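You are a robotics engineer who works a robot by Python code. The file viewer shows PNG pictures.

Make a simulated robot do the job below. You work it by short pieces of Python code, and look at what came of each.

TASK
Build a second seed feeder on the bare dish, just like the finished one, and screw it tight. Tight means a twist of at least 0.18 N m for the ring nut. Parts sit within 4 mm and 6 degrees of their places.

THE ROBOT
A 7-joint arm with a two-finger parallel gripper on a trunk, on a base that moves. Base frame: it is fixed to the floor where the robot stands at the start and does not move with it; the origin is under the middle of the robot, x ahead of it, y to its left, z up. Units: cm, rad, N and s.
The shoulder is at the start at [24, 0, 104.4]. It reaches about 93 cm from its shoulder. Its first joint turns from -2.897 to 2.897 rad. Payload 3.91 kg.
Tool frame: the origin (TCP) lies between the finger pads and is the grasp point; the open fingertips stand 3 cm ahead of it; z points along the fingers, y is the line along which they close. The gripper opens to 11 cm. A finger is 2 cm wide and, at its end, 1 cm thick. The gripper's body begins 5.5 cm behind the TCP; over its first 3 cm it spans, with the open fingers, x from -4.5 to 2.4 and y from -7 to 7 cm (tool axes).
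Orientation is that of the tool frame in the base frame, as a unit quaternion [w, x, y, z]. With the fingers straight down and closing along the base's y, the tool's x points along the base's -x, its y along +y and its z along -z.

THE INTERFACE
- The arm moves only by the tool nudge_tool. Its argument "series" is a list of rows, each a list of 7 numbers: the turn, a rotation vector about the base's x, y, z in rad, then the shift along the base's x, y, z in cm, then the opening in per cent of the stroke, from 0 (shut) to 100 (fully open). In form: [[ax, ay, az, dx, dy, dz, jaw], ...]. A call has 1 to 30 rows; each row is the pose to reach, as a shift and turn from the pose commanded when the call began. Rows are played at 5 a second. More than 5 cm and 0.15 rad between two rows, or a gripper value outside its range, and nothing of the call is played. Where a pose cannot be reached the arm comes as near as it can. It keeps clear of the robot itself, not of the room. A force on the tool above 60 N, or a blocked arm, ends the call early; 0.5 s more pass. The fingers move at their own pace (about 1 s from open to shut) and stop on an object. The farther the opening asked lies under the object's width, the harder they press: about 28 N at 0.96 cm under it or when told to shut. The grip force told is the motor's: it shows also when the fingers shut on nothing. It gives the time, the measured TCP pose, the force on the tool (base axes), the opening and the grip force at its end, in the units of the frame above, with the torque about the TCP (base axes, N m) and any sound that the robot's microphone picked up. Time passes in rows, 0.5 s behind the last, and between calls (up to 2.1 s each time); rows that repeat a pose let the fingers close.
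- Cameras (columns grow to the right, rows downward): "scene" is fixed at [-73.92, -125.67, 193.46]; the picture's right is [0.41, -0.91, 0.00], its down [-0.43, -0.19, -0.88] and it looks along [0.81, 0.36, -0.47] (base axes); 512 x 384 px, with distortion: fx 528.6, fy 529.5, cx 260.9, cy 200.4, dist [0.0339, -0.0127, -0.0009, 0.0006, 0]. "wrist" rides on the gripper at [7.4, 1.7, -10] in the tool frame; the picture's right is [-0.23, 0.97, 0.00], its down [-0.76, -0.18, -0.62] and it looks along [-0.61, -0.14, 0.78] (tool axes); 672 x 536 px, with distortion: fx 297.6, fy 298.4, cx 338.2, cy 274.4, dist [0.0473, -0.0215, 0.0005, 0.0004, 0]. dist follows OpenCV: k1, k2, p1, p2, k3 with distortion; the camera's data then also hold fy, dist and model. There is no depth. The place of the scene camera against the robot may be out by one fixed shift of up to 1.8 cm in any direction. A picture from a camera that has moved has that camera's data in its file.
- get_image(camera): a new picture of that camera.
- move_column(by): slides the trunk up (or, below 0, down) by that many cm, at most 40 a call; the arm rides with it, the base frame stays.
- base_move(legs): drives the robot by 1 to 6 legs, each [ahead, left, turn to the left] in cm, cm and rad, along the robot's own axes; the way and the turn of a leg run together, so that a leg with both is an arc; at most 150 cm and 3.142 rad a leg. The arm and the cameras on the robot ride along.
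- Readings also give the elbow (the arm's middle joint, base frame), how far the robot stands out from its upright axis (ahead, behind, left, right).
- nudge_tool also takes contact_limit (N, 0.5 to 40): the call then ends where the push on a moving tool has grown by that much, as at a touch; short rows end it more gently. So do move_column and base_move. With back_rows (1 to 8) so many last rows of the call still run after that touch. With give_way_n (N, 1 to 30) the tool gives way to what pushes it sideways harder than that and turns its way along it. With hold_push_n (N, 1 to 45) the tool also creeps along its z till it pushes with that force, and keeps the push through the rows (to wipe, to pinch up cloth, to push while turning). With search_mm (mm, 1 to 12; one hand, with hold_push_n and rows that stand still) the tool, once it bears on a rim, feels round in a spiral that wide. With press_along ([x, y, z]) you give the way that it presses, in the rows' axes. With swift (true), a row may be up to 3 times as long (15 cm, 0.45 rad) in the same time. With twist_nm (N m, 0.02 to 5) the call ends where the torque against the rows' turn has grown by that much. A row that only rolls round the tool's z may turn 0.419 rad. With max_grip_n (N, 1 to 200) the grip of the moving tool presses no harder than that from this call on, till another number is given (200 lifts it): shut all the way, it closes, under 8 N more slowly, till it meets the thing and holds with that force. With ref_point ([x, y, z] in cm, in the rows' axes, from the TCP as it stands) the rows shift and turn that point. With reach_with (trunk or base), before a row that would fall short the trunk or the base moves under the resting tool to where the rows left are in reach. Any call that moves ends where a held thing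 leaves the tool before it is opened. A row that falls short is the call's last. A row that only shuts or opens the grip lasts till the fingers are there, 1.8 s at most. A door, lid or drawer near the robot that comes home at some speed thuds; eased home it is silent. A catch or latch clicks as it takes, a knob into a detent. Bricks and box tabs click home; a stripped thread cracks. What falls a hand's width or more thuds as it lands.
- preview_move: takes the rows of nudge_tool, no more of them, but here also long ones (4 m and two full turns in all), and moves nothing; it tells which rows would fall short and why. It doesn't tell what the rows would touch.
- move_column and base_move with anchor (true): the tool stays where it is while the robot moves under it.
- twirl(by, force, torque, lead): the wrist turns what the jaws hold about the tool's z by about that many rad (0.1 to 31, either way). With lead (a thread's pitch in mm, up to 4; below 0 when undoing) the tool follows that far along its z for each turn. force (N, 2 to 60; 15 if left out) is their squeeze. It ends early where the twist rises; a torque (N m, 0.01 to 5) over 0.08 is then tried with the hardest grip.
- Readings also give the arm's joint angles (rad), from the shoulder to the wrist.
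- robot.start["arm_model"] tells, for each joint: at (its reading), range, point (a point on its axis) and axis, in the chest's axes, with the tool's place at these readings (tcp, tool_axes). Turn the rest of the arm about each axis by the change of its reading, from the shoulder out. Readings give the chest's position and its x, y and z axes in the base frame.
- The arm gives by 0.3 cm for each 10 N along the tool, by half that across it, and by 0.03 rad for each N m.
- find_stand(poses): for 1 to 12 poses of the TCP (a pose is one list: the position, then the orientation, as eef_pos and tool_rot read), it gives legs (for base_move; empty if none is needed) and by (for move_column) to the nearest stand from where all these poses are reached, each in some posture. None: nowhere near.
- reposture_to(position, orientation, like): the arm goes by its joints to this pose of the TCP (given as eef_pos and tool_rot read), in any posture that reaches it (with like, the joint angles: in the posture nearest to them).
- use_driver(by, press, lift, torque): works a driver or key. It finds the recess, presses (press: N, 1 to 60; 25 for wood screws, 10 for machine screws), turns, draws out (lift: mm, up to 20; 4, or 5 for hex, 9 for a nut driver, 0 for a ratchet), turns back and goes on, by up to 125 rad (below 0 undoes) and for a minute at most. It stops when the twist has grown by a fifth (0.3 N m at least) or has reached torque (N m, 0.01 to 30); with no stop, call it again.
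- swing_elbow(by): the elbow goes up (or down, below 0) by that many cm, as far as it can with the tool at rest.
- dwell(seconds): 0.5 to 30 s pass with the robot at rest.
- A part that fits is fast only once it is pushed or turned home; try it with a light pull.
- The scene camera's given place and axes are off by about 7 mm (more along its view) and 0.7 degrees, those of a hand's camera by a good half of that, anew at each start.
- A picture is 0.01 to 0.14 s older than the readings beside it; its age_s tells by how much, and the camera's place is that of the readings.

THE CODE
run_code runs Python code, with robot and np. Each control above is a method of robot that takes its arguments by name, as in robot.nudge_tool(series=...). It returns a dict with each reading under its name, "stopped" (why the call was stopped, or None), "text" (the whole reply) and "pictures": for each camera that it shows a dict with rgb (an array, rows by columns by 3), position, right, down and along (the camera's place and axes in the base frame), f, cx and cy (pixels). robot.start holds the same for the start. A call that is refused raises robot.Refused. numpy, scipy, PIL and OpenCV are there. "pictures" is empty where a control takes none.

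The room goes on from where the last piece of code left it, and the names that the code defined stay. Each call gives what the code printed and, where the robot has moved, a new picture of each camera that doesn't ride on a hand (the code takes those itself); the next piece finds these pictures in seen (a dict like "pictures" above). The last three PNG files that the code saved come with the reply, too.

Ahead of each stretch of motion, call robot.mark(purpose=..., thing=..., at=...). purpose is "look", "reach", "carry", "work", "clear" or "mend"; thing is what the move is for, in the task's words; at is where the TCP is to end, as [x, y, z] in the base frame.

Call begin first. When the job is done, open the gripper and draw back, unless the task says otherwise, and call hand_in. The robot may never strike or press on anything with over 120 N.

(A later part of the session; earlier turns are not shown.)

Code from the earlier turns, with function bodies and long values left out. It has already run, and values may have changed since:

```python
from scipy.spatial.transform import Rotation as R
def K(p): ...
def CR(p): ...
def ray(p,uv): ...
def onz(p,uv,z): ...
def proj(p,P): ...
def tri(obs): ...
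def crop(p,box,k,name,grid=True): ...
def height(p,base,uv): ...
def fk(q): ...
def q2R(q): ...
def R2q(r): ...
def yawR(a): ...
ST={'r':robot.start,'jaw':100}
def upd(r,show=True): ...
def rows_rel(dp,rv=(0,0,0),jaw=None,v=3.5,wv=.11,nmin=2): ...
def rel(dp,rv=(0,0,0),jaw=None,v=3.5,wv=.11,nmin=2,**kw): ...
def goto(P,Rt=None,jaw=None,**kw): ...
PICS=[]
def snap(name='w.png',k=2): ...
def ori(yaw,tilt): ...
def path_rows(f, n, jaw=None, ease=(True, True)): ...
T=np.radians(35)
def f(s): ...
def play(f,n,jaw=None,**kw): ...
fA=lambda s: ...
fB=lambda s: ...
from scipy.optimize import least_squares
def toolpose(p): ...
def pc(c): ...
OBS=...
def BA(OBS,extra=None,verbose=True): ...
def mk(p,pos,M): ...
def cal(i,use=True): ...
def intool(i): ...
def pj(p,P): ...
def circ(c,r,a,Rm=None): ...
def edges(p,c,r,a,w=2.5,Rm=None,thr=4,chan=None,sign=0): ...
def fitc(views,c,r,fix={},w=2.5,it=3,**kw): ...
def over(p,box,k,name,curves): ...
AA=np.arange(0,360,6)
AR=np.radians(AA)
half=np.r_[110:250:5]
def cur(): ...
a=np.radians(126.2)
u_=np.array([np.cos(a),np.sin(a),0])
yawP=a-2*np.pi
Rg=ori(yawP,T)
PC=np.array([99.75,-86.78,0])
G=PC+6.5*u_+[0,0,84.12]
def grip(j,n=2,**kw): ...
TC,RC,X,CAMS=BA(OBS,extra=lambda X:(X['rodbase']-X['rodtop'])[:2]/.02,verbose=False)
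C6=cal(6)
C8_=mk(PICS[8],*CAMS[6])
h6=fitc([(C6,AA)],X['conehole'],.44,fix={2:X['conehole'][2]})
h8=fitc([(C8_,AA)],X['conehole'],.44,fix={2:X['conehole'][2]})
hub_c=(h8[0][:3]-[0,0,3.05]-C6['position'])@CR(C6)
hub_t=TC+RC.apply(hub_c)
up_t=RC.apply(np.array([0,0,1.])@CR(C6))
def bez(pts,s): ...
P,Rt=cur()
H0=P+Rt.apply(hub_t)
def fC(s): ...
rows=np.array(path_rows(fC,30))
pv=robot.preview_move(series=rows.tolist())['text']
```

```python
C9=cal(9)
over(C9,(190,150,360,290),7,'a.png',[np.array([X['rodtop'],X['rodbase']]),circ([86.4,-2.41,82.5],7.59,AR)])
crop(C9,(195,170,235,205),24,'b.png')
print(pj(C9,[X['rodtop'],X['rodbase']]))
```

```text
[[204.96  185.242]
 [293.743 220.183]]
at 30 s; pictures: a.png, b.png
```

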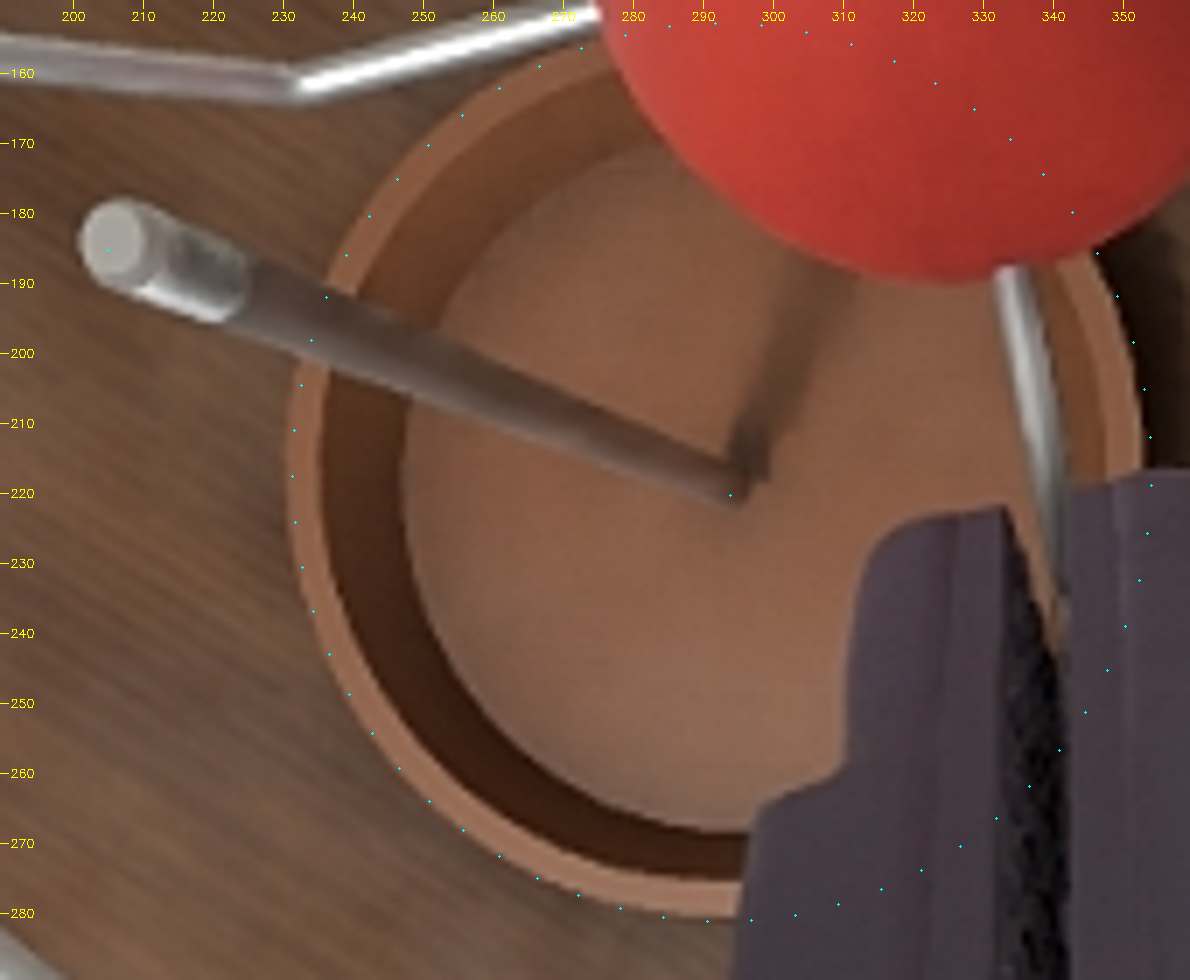

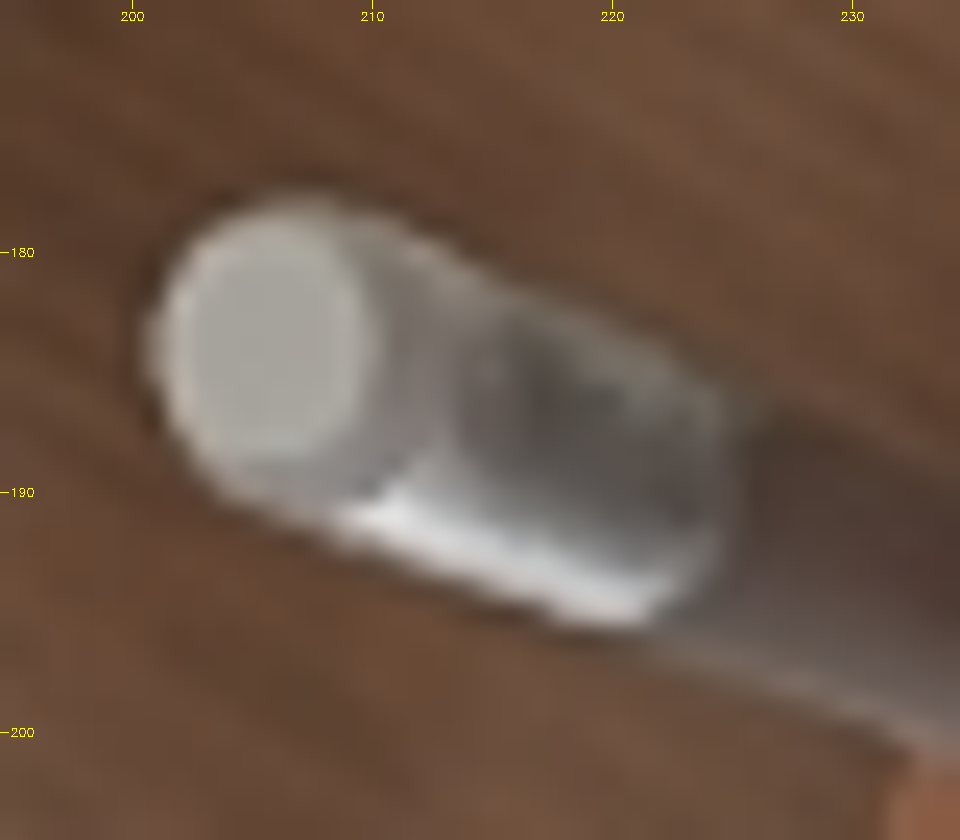

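```python
OBS['rodtop'][9]=(205.5,183.6)
OBS['dishc']={}
for i,aa in [(0,half),(1,AA),(2,AA),(9,np.r_[70:222:3,318:345:3])]:
    c=cal(i);o=fitc([(c,aa)],[86.4,-2.41,82.5],7.59,fix={2:82.5},w=3);print(i,o);OBS['dishc'][i]=tuple(pj(c,o[0][:3])[0])
OBS.pop('rodbase')
ex=lambda X:(X['dishc']-X['rodtop'])[:2]/.02
TC,RC,X,CAMS=BA(OBS,extra=ex,verbose=False);print(TC,X['rodtop'],X['dishc'],X['conehole'])
C9=cal(9);H=C9['position']+CR(C9)@hub_c;print('hub',H,'up',cur()[1].apply(up_t))
d=X['rodtop']+[0,0,1.0]+2.9*np.array([.59,-.807,0])-H;print(d)
rel(d,v=1.5)
W10=snap(None);C10=cal(10);uv=pj(C10,X['rodtop'])[0];print(uv)
x,y=uv.round().astype(int);crop(C10,(x-20,y-18,x+20,y+18),24,'b.png');crop(C10,(190,60,400,290),5,'a.png')
```

```text
0 (array([86.353, -2.243, 82.5  ,  7.538]), 0.1, [28])
1 (array([86.411, -2.453, 82.5  ,  7.587]), 0.01, [59])
2 (array([86.393, -2.393, 82.5  ,  7.587]), 0.0, [59])
9 (array([86.42 , -2.265, 82.5  ,  7.576]), 0.05, [49])
[ 7.331  1.615 -9.332] [ 86.373  -2.34  100.257] [86.376 -2.341 82.583] [ 99.751 -86.756  83.739]
hub [ 90.949  -8.914 102.563] up [-0.006  0.003  1.   ]
[-2.865  4.234 -1.306]
t 31.8 pos [82.99, -8.48, 104.53] rot [-0.091, 0.907, 0.296, 0.285] F [0.0, -0.4, 0.5] M [0.0, 0.03, 0.0] w 0.0 g 21.9 stop stopped in row 5: the held thing left the tool; the commanded pose is now the measured one 
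  q [0.026, 1.827, -1.566, 2.049, -1.941, 1.325, 1.403] elbow [82.63, -50.06, 124.59] chest [37.61, -48.89, 115.42] {}
pic 10 [ 84.15  -9.8  117.07]
[276.356 162.263]
at 32 s; pictures: scene, b.png, a.png
```

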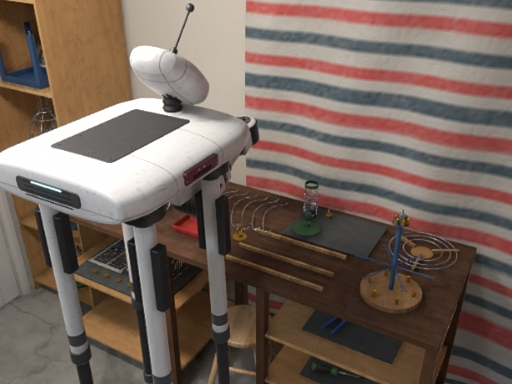

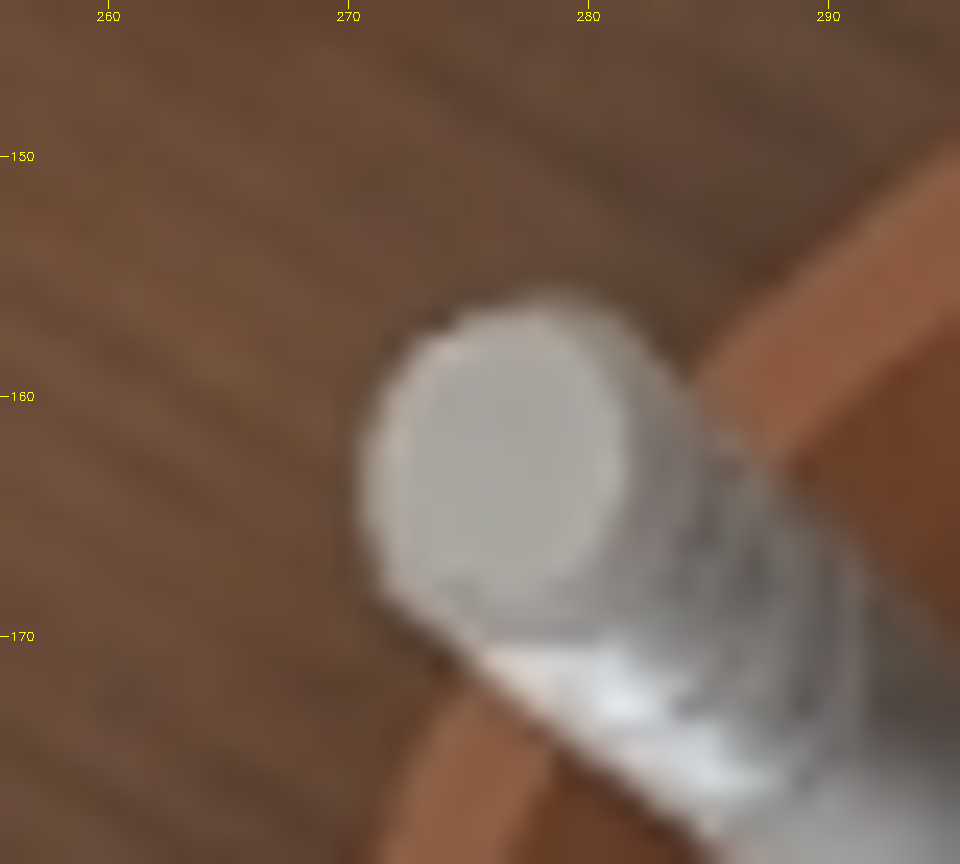

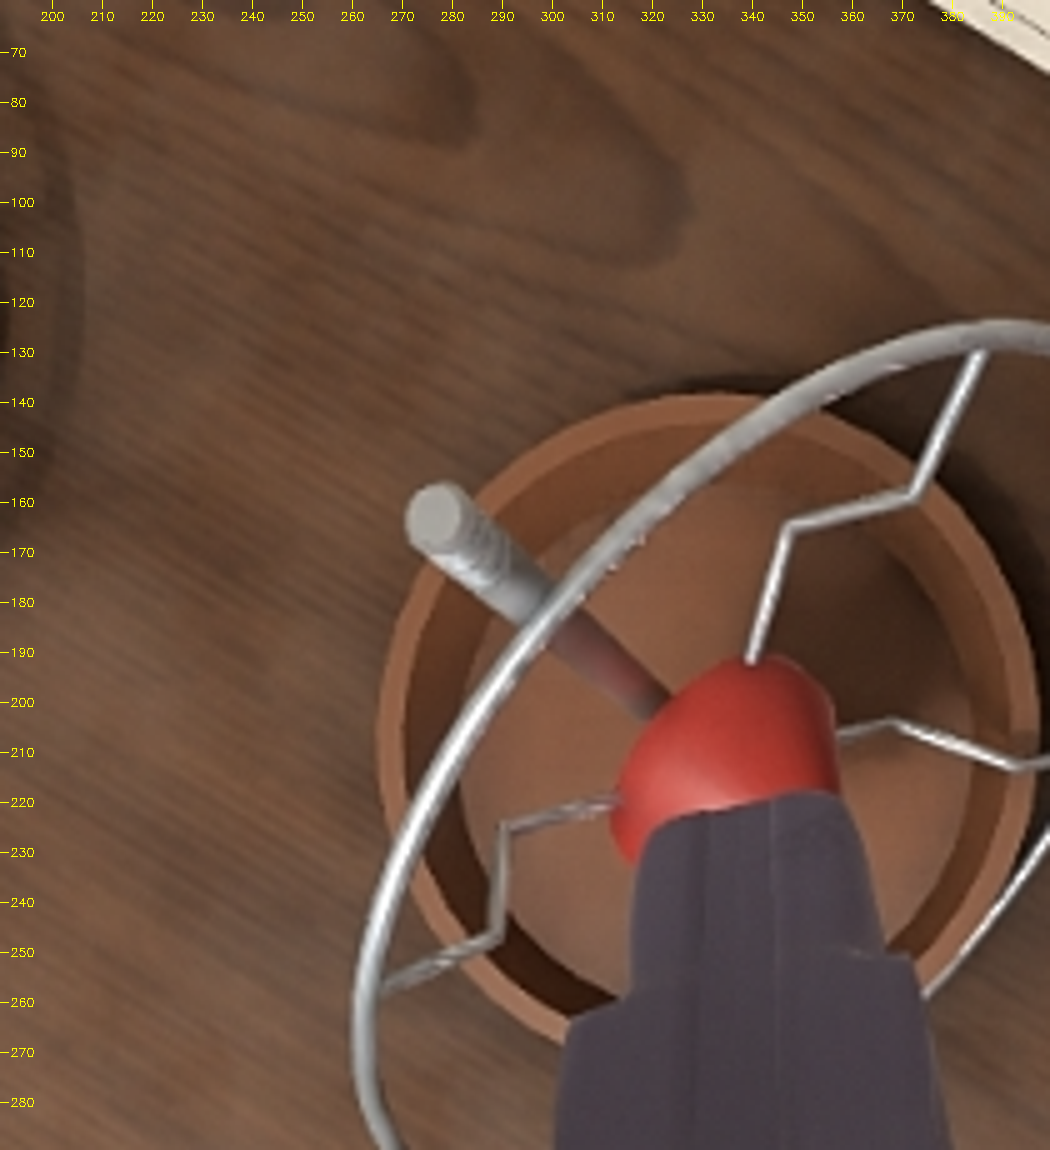

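```python
print(ST['r']['text'])
crop(W10,(0,0,672,536),2,'a.png')
W11=snap('b.png')
```

```text
clock: 31.8
eef_pos: [82.99, -8.48, 104.53]
tool_rot: [-0.091, 0.907, 0.296, 0.285]
contact_force: [0.0, -0.4, 0.5]
moment: [0.0, 0.03, 0.0]
width: 0.0
grasp_force: 21.9
joint angles: [0.026, 1.827, -1.566, 2.049, -1.941, 1.325, 1.403]
elbow: [82.63, -50.06, 124.59]
joints allow a turn about the tool's z of: [2.094, -4.363]
trunk travel left (down, up): [-66.9, 1.3]
robot x, y, heading: [23.83, -47.69, -0.086]
stands out: [66.1, 34.0, 47.6, 34.0]
chest position: [37.61, -48.89, 115.42]
chest axes: [[0.9963, -0.0862, 0.0], [0.0862, 0.9963, -0.0001], [0.0, 0.0001, 1.0]]
stopped in row 5: the held thing left the tool; the commanded pose is now the measured one
pic 11 [ 84.15  -9.8  117.07]
at 32 s; pictures: a.png, b.png
```

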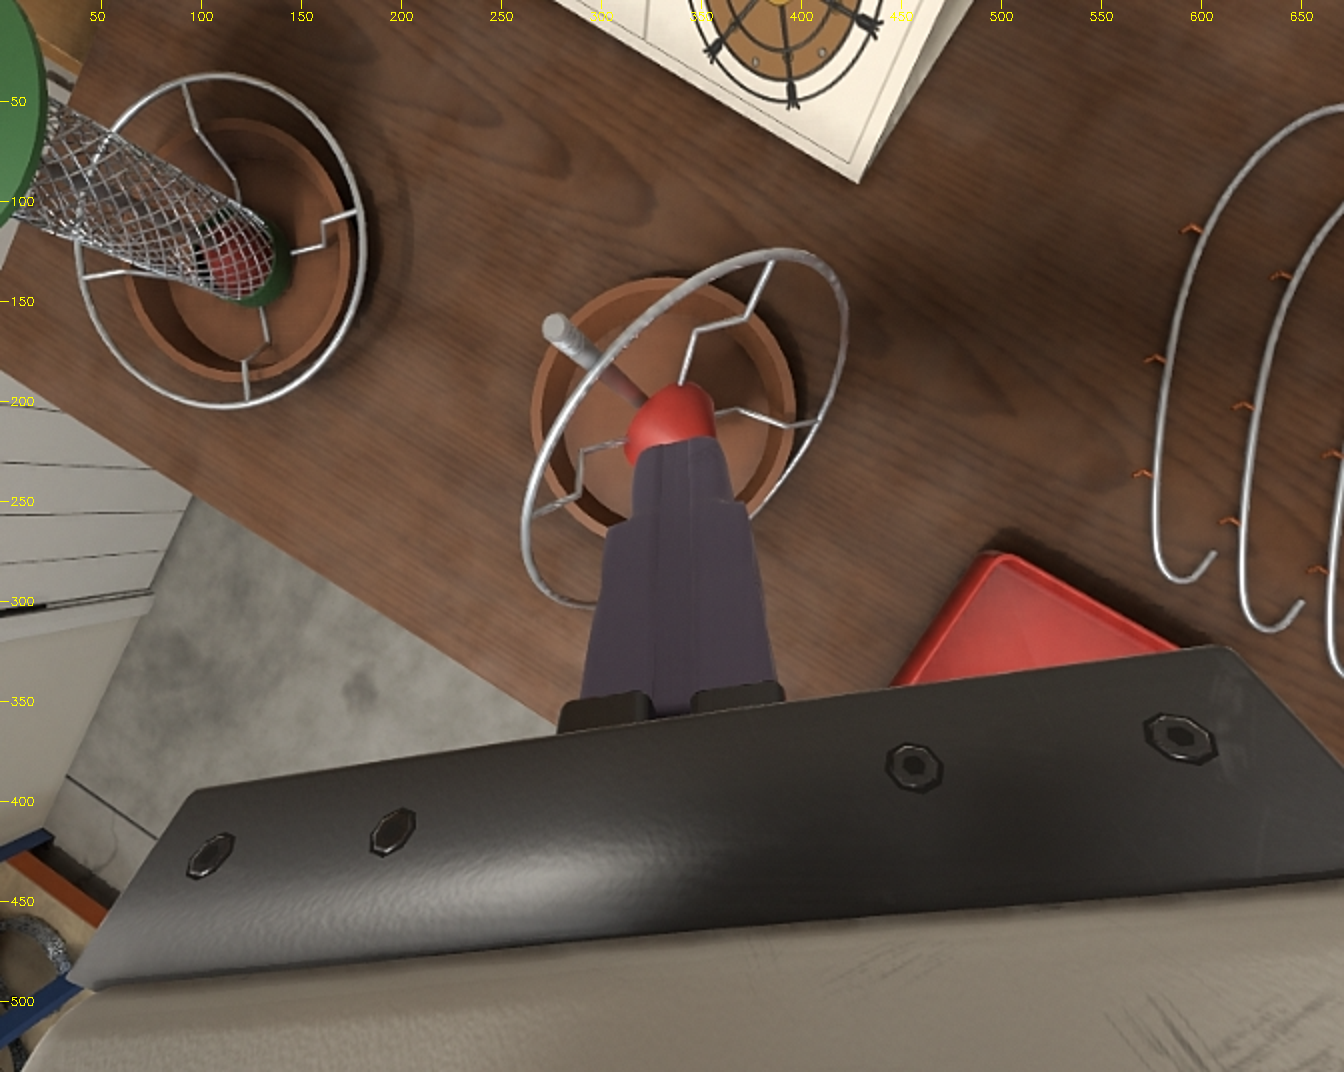

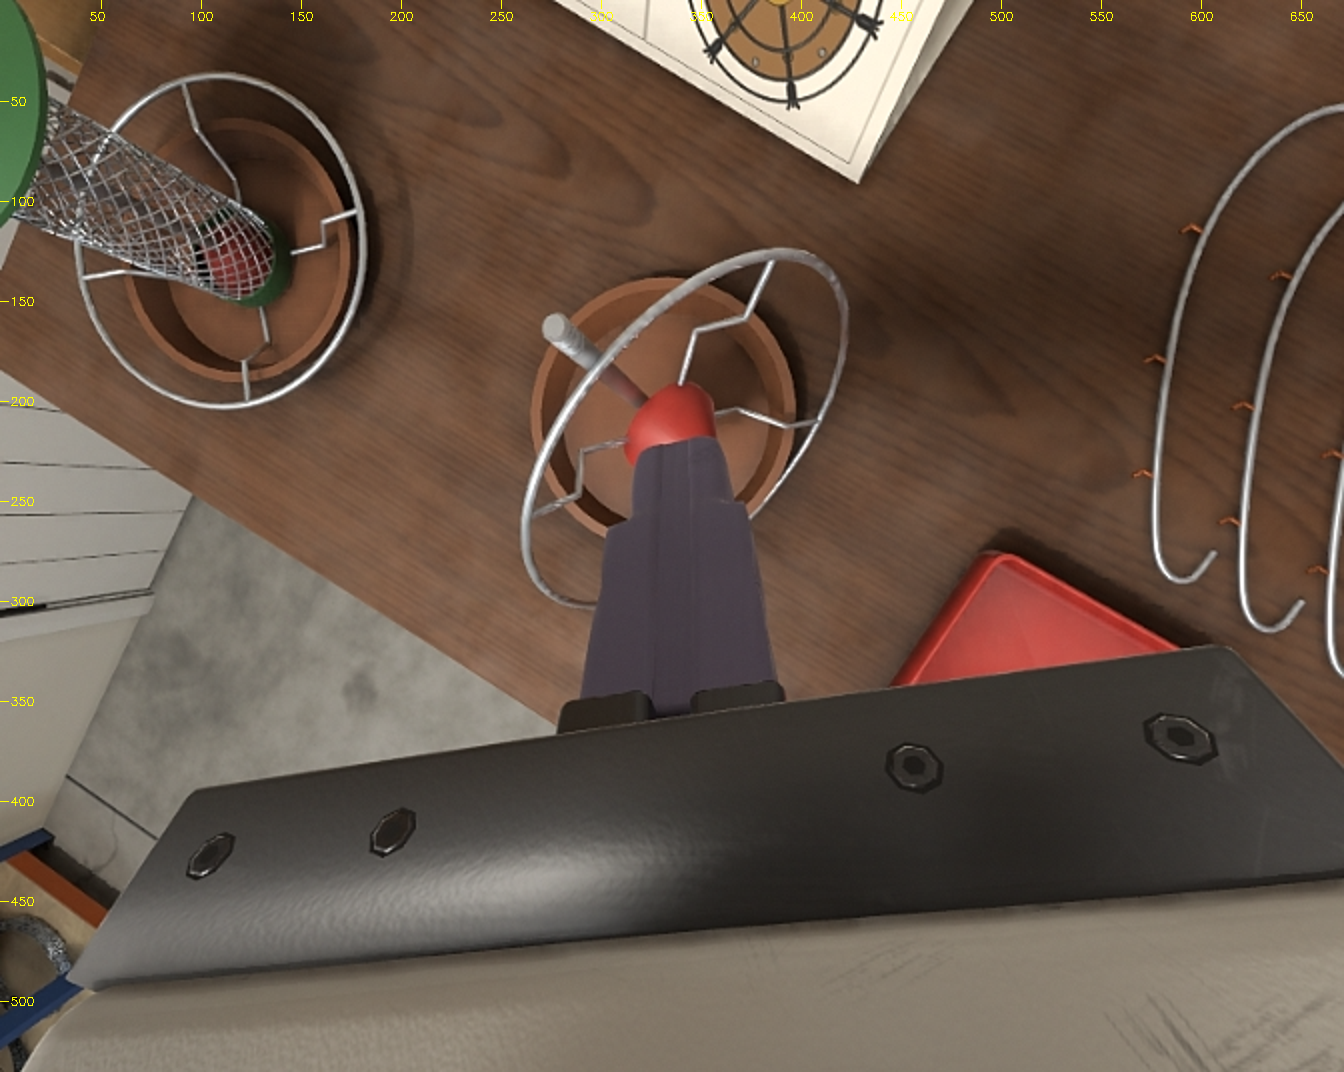

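```python
pcn=(X['L_ring']+X['R_ring']+X['N_ring']+X['F_ring'])/4
for k in X:
    if k[1]=='_': print(k,np.linalg.norm((X[k]-pcn)[:2]).round(3),X[k][2].round(3))
ZB=80.65
PROF=np.array([[2.4,0.5],[4.95,81.25-ZB],[6.62,83.3-ZB],[9.15,83.72-ZB]])
def sp_pt(k,j): return np.array([PROF[j,0]*np.cos(k*np.pi/2),PROF[j,0]*np.sin(k*np.pi/2),PROF[j,1]])
def perch_pts():
    L=[circ([0,0,PROF[3,1]],9.15,np.radians(np.arange(0,360,3))),circ([0,0,0],2.44,AR),circ([0,0,3.07],.9,AR),circ([0,0,3.07],.44,AR[::3])]
    for k in range(4):
        for j in range(3): L.append(np.linspace(sp_pt(k,j),sp_pt(k,j+1),10))
    return np.vstack(L)
PP=perch_pts()
def fitperch(obs,x0):
    def res(x):
        r=R.from_rotvec(x[3:]);return np.concatenate([pj(c,r.apply(m)+x[:3])[0]-uv for c,m,uv in obs])
    s=least_squares(res,x0);return s.x,s.fun
C11=cal(11)
ob11=[(C11,sp_pt(0,1),(347.3,165.3)),(C11,sp_pt(0,2),(372.5,158.5)),(C11,sp_pt(0,3),(386.8,127))
,(C11,sp_pt(1,1),(290.3,225.3)),(C11,sp_pt(1,2),(288.5,247)),(C11,sp_pt(1,3),(263,258.5))
,(C11,sp_pt(3,1),(367.5,204)),(C11,sp_pt(3,2),(393,213)),(C11,sp_pt(3,3),(410.5,210))]
best=None
for i in range(30):
    x,e=fitperch(ob11,np.r_[86,-3,88,R.random(random_state=i).as_rotvec()])
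    if best is None or e@e<best[1]@best[1]: best=(x,e)
x,e=best;print(x,e.round(1));Rp=R.from_rotvec(x[3:]);Pp=x[:3];print(Rp.as_matrix())
Wp=Rp.apply(PP)+Pp;print('lowest',Wp[Wp[:,2].argmin()],'highest',Wp[Wp[:,2].argmax()])
for k in range(4): print(k,[ (Rp.apply(sp_pt(k,j))+Pp).round(1).tolist() for j in range(4)])
dr=np.linalg.norm((Wp-X['rodtop'])[:,:2],axis=1);print(dr.min(),Wp[dr.argmin()])
over(C11,(250,110,440,320),6,'a.png',[Wp,circ(X['dishc'],7.58,AR)])
```

```text
L_low 4.882 81.183
L_up 6.618 83.303
L_ring 9.144 83.629
R_low 4.953 81.159
R_up 6.669 83.346
R_ring 9.141 83.789
F_ring 9.142 83.707
N_ring 9.127 83.736
N_up 6.538 83.32
N_low 4.9 81.321
[85.917 -3.548 87.615  1.045 -0.562  0.35 ] [ 0.9  0.2 -1.1 -0.1  0.6 -0.2  0.6  0.8 -0.4 -0.9 -0.4  0.4  1.3  0.5
 -0.5 -0.6 -0.9 -0.2]
[[ 0.807 -0.526 -0.268]
 [ 0.009  0.466 -0.885]
 [ 0.59   0.712  0.381]]
lowest [84.181 -9.631 80.327] highest [86.005 -2.896 97.244]
0 [[87.7, -4.0, 89.2], [89.8, -4.0, 90.8], [90.6, -5.8, 92.5], [92.5, -6.2, 94.2]]
1 [[84.5, -2.9, 89.5], [83.2, -1.8, 91.4], [81.7, -2.8, 93.3], [80.3, -2.0, 95.3]]
2 [[83.8, -4.0, 86.4], [81.8, -4.1, 84.9], [79.9, -6.0, 84.7], [77.7, -6.3, 83.4]]
3 [[87.0, -5.1, 86.1], [88.4, -6.4, 84.3], [88.7, -9.0, 83.9], [89.9, -10.5, 82.3]]
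0.35903614325688255 [86.282 -2.687 89.869]
at 32 s; pictures: a.png
```

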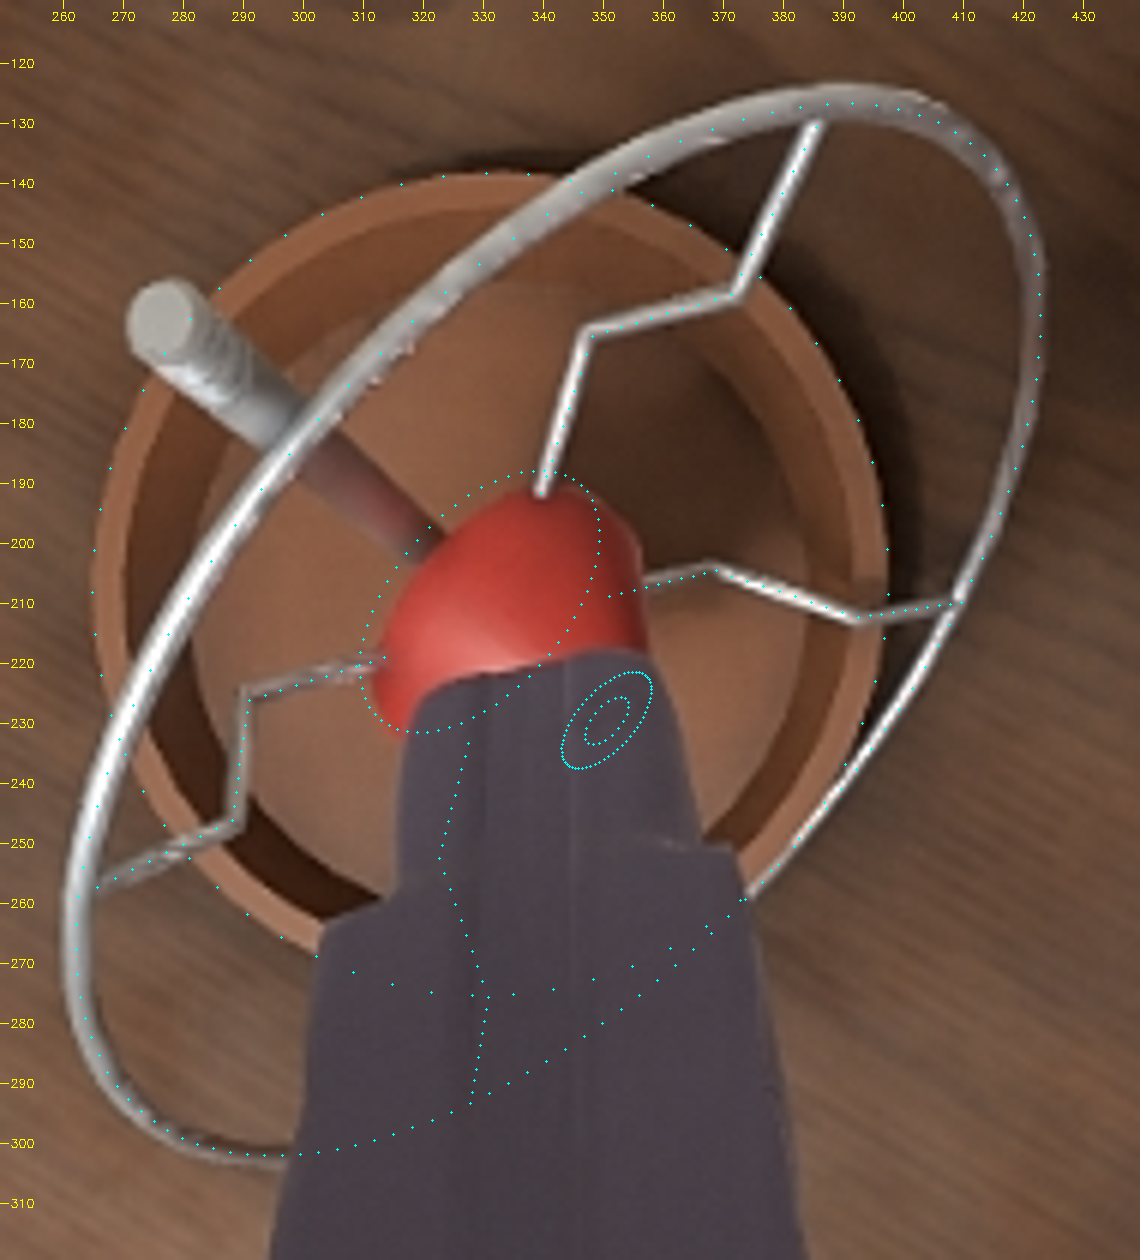

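```python
def grasp_on(k,Pp,Rp,r=6.68,h=3.40):
    Rl=ori(k*np.pi/2,T);pl=np.array([r*np.cos(k*np.pi/2),r*np.sin(k*np.pi/2),h])
    return Rp.apply(pl)+Pp,Rp*Rl
P,Rt=cur()
for k in (0,1):
    Gk,Rk=grasp_on(k,Pp,Rp);z=Rk.as_matrix()[:,2];pre=Gk-7*z
    rv=(Rk*Rt.inv()).as_rotvec();print(k,Gk,pre,rv,np.linalg.norm(rv))
    print('  wire in tool',[Rk.inv().apply(Rp.apply(sp_pt(k,j))+Pp-Gk).round(2).tolist() for j in (1,2,3)])
    rows=[[*(rv*s),*((pre-P)*s),25] for s in np.linspace(.1,1,10)]+[[*rv,*(Gk-P),25]]
    print('  ',robot.preview_move(series=np.array(rows).tolist())['text'])
```

```text
0 [90.398 -6.494 92.852] [ 92.101 -11.529  97.407] [-0.29  -1.615  2.45 ] 2.948937744256147
  wire in tool [[-0.19, -0.0, 3.29], [-0.38, -0.0, 0.65], [-2.21, -0.0, -1.15]]
   every row is in reach
1 [81.494 -3.443 93.666] [77.845 -6.645 98.709] [ 1.101  0.757 -1.569] 2.0608572141980646
  wire in tool [[-0.19, -0.0, 3.29], [-0.38, 0.0, 0.65], [-2.21, -0.0, -1.15]]
   every row is in reach
at 32 s; pictures: scene
```

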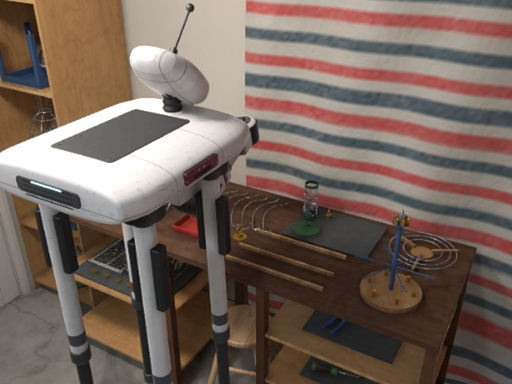

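```python
from scipy.spatial import cKDTree
def box(a,b,st=.5):
    g=np.meshgrid(*[np.linspace(x,y,max(2,int(abs(y-x)/st)+1)) for x,y in zip(a,b)]);return np.array(g).reshape(3,-1).T
def hand_pts(w):
    L=[box((-1,s*w/2,1),(1,s*(w/2+1),3)) for s in(1,-1)]+[box((-1.2,s*w/2,-5.5),(1.2,s*(w/2+1.5),1)) for s in(1,-1)]
    L+=[box((-4.5,-7,-12),(2.4,7,-5.5),1),box((5.5,-.6,-13.5),(10.3,4,-8.3),1),box((-4,-4,-24),(4,4,-12),2)]
    return np.vstack(L)
ROD=np.linspace([*X['rodtop'][:2],80.7],X['rodtop'],80)
DISH=np.vstack([circ([*X['rodtop'][:2],82.5],r,AR) for r in(7,7.6)])
FIN=np.vstack([circ([84.6,25.4,83.7],9.4,AR),circ([84.6,25.4,96.1],5.6,AR)]+[circ([84.6,25.4,z],2.8,AR[::4]) for z in range(82,105)])
def clear(f,pts,obs,n=40):
    out={}
    for name,o in obs.items():
        t=cKDTree(o);out[name]=min((round(float(t.query(f(s)[1].apply(pts)+f(s)[0])[0].min()),2),round(float(s),2)) for s in np.linspace(0,1,n))
    out['zmin']=round(float(min((f(s)[1].apply(pts)+f(s)[0])[:,2].min() for s in np.linspace(0,1,n))),1)
    return out
Gk,Rk=grasp_on(0,Pp,Rp);pre=Gk-6*Rk.as_matrix()[:,2];rv=(Rk*Rt.inv()).as_rotvec()
fD=lambda s:(bez([P,[88,-12,103],pre],s),R.from_rotvec(rv*s)*Rt)
c=clear(fD,hand_pts(2.8),{'rod':ROD,'perch':Wp});print(c)
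if c['rod'][0]>1.5 and c['perch'][0]>1.2:
    robot.mark(purpose='mend',thing='perch ring with the seed cone',at=Gk.round(1).tolist())
    play(fD,27,jaw=25);W12=snap();C12=cal(12);over(C12,(150,0,520,330),3,'a.png',[Wp,ROD])
```

```text
{'rod': (4.58, 0.08), 'perch': (2.22, 1.0), 'zmin': 92.8}
t 37.6 pos [91.87, -10.72, 96.74] rot [0.005, -0.303, 0.856, 0.419] F [-0.1, -0.6, -0.2] M [0.0, -0.01, 0.0] w 2.69 g 0.1 stop None 
  q [0.009, 2.07, -2.327, 1.6, -2.848, -0.628, -0.557] elbow [80.45, -50.44, 130.76] chest [37.57, -48.87, 115.45] {}
pic 12 [ 87.46 -21.03 102.56]
at 38 s; pictures: scene, w.png, a.png
```

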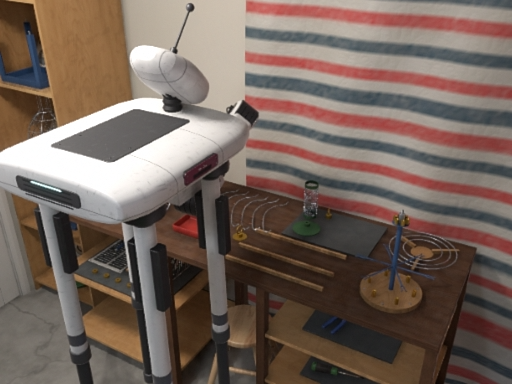

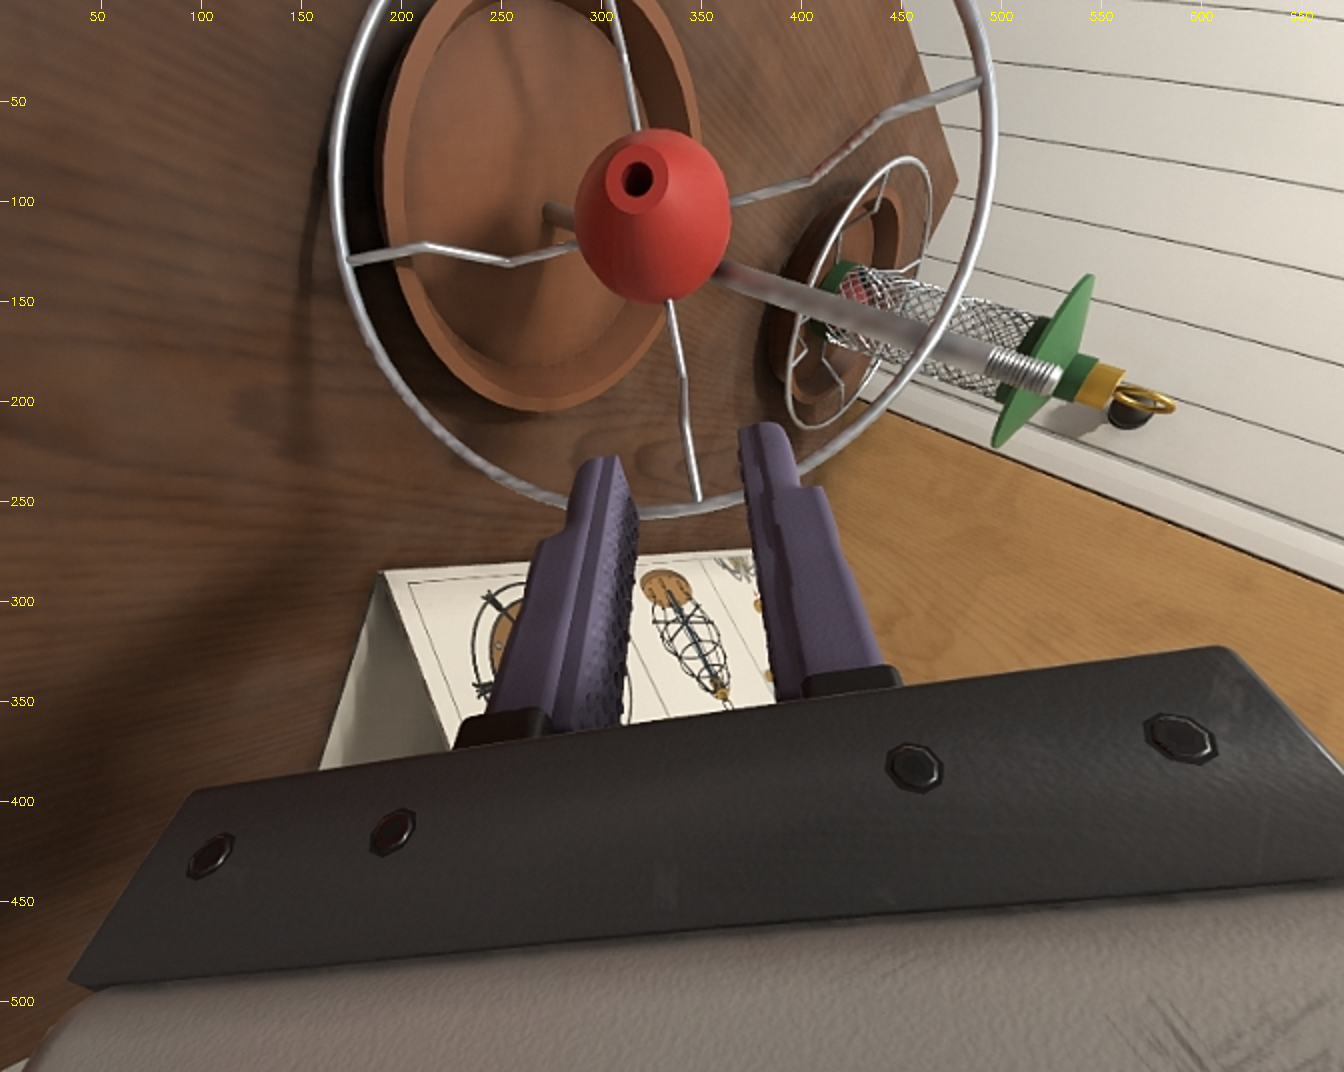

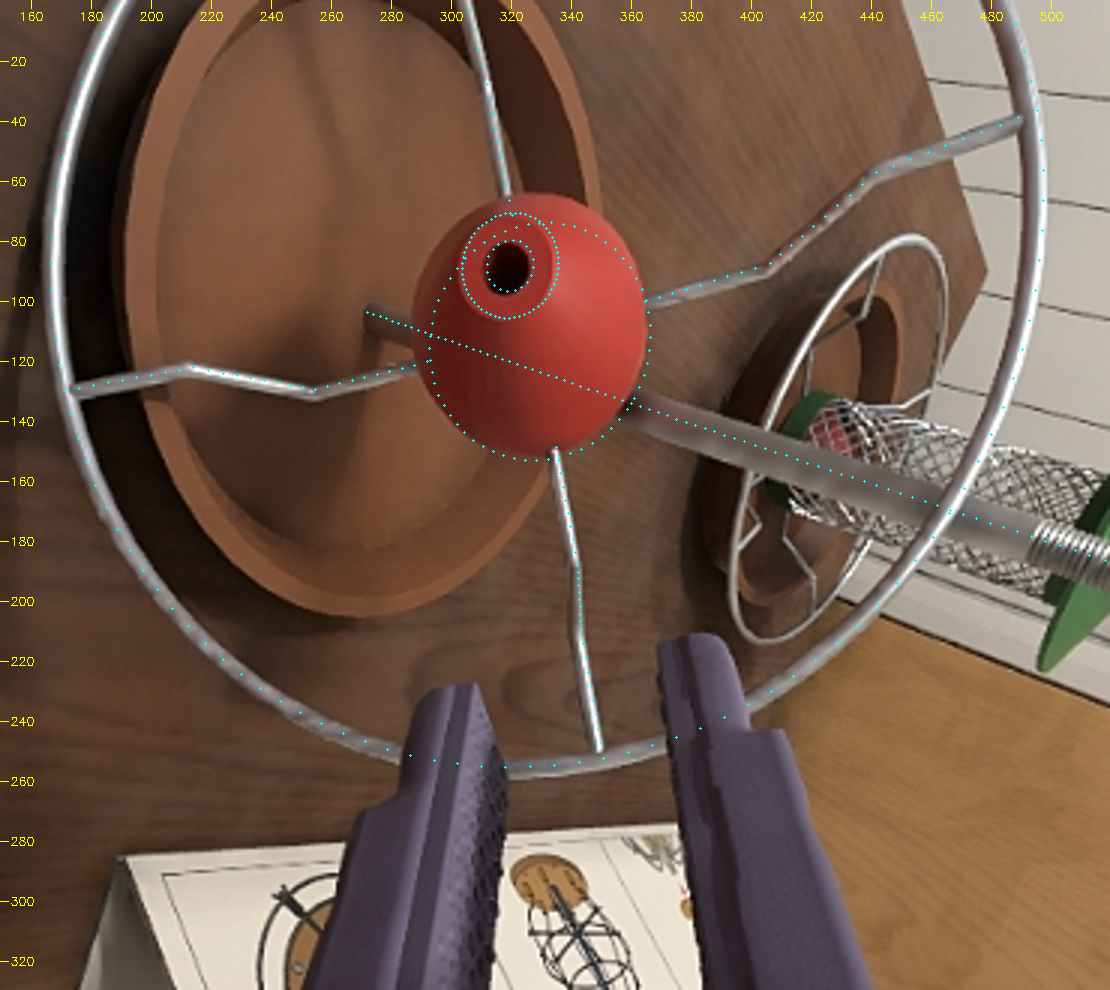

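```python
over(C12,(380,110,600,235),6,'a.png',[ROD[-1:]])
ob12=[(C12,sp_pt(0,1),(341.6,189.3)),(C12,sp_pt(0,2),(341.3,212)),(C12,sp_pt(0,3),(349.3,253.4))
,(C12,sp_pt(1,1),(405.3,90)),(C12,sp_pt(1,2),(441,57.5)),(C12,sp_pt(1,3),(493,39.5))
,(C12,sp_pt(3,1),(253.8,130.6)),(C12,sp_pt(3,2),(212.3,122.5)),(C12,sp_pt(3,3),(172,131)),(C12,np.array([0,0,3.07]),(318.2,89.2))]
x,e=fitperch(ob11+ob12,np.r_[Pp,Rp.as_rotvec()]);print(x,e.round(1));Rp=R.from_rotvec(x[3:]);Pp=x[:3];Wp=Rp.apply(PP)+Pp
Gk,Rk=grasp_on(0,Pp,Rp,r=6.72,h=3.15)
print('  wire in tool',[Rk.inv().apply(Rp.apply(sp_pt(0,j))+Pp-Gk).round(2).tolist() for j in (1,2,3)])
P,Rt=cur()
Rrel=Rp.inv()*Rk;prel=Rp.inv().apply(Gk-Pp)
Rend=R.from_rotvec([0,0,np.radians(216.2)])
rvp=(Rend*Rp.inv()).as_rotvec();print(rvp,np.linalg.norm(rvp))
def perch_path(s):
    k=np.clip((s-.08)/.92,0,1)
    return bez([Pp,Pp+[-2,-9,5],[89,-24,108],[89.6,-9.5,103.5]],s),R.from_rotvec(rvp*k)*Rp
def fE(s):
    p,r=perch_path(s);return p+r.apply(prel),r*Rrel
print(clear(lambda s:perch_path(.03+.97*s),PP,{'rod':ROD,'dish':DISH}),clear(fE,hand_pts(.3),{'rod':ROD}))
rows=[[*(fE(s)[1]*Rt.inv()).as_rotvec(),*(fE(s)[0]-P),25] for s in np.linspace(0,1,20)]
print(robot.preview_move(series=np.array(rows).tolist())['text'])
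```

```text
[85.988 -3.531 87.579  1.047 -0.562  0.348] [ 1.3 -0.6 -0.7 -0.8  1.1 -0.9  1.  -0.  -0.  -1.8  0.  -0.7  1.4 -0.
 -0.5 -1.2 -0.9 -0.7 -0.4 -0.4  0.7 -1.9  0.1 -0.5 -0.1 -1.3 -0.7  1.2
  0.7 -1.3  0.3 -0.5  1.3  0.4 -1.2 -0.7  0.5  0.2]
  wire in tool [[-0.01, 0.0, 3.1], [-0.2, 0.0, 0.47], [-2.04, 0.0, -1.33]]
[ 0.29   1.622 -2.441] 2.9450604259554067
{'rod': (1.16, 0.0), 'dish': (1.48, 0.0), 'zmin': 80.8} {'rod': (2.69, 0.0), 'zmin': 89.7}
every row is in reach
at 38 s; pictures: scene, a.png
```

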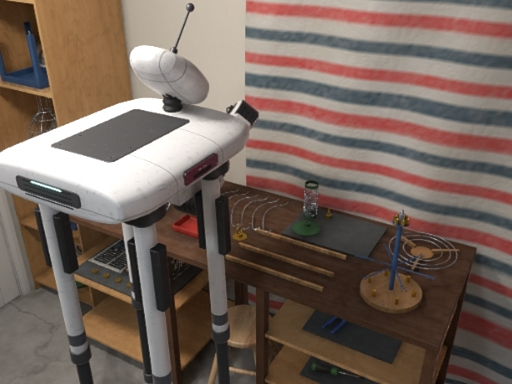

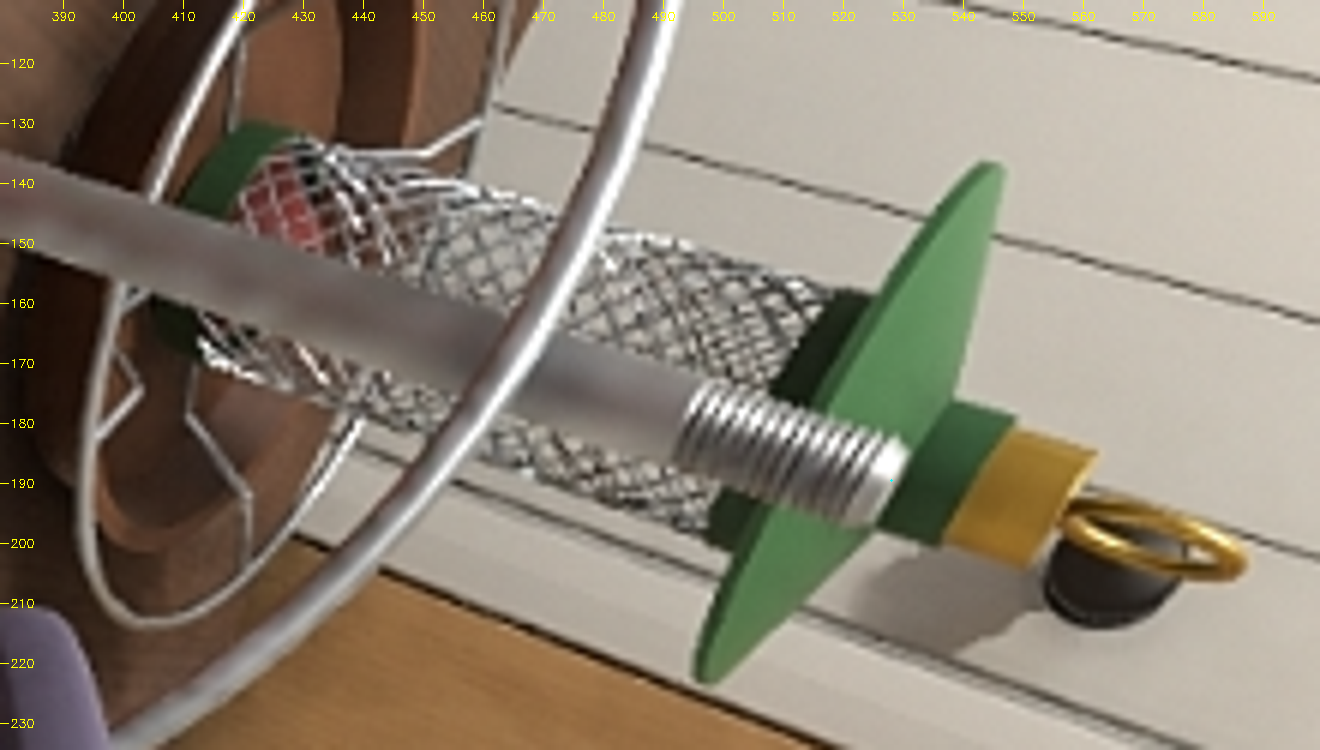

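```python
x,e=fitperch(ob11+ob12*3,np.r_[Pp,Rp.as_rotvec()]);Rp=R.from_rotvec(x[3:]);Pp=x[:3];Wp=Rp.apply(PP)+Pp
Gk,Rk=grasp_on(0,Pp,Rp,r=6.68,h=3.2)
goto(Gk,Rk,jaw=17,v=1.3)
W13=snap();C13=cal(13);over(C13,(150,0,520,360),3,'a.png',[Wp,ROD])
P,Rt=cur();print([Rt.inv().apply(Rp.apply(sp_pt(0,j))+Pp-P).round(2).tolist() for j in (1,2,3)])
```

```text
t 39.5 pos [90.5, -6.2, 92.76] rot [0.005, -0.304, 0.856, 0.417] F [0.3, 0.0, 0.5] M [0.0, -0.01, 0.01] w 1.88 g 0.1 stop None 
  q [-0.105, 1.977, -2.353, 1.536, -2.85, -0.548, -0.553] elbow [81.51, -46.73, 127.29] chest [37.56, -48.88, 115.45] {}
pic 13 [ 86.09 -16.5   98.56]
[[-0.06, -0.07, 3.05], [-0.25, -0.08, 0.41], [-2.08, -0.09, -1.39]]
at 40 s; pictures: scene, w.png, a.png
```

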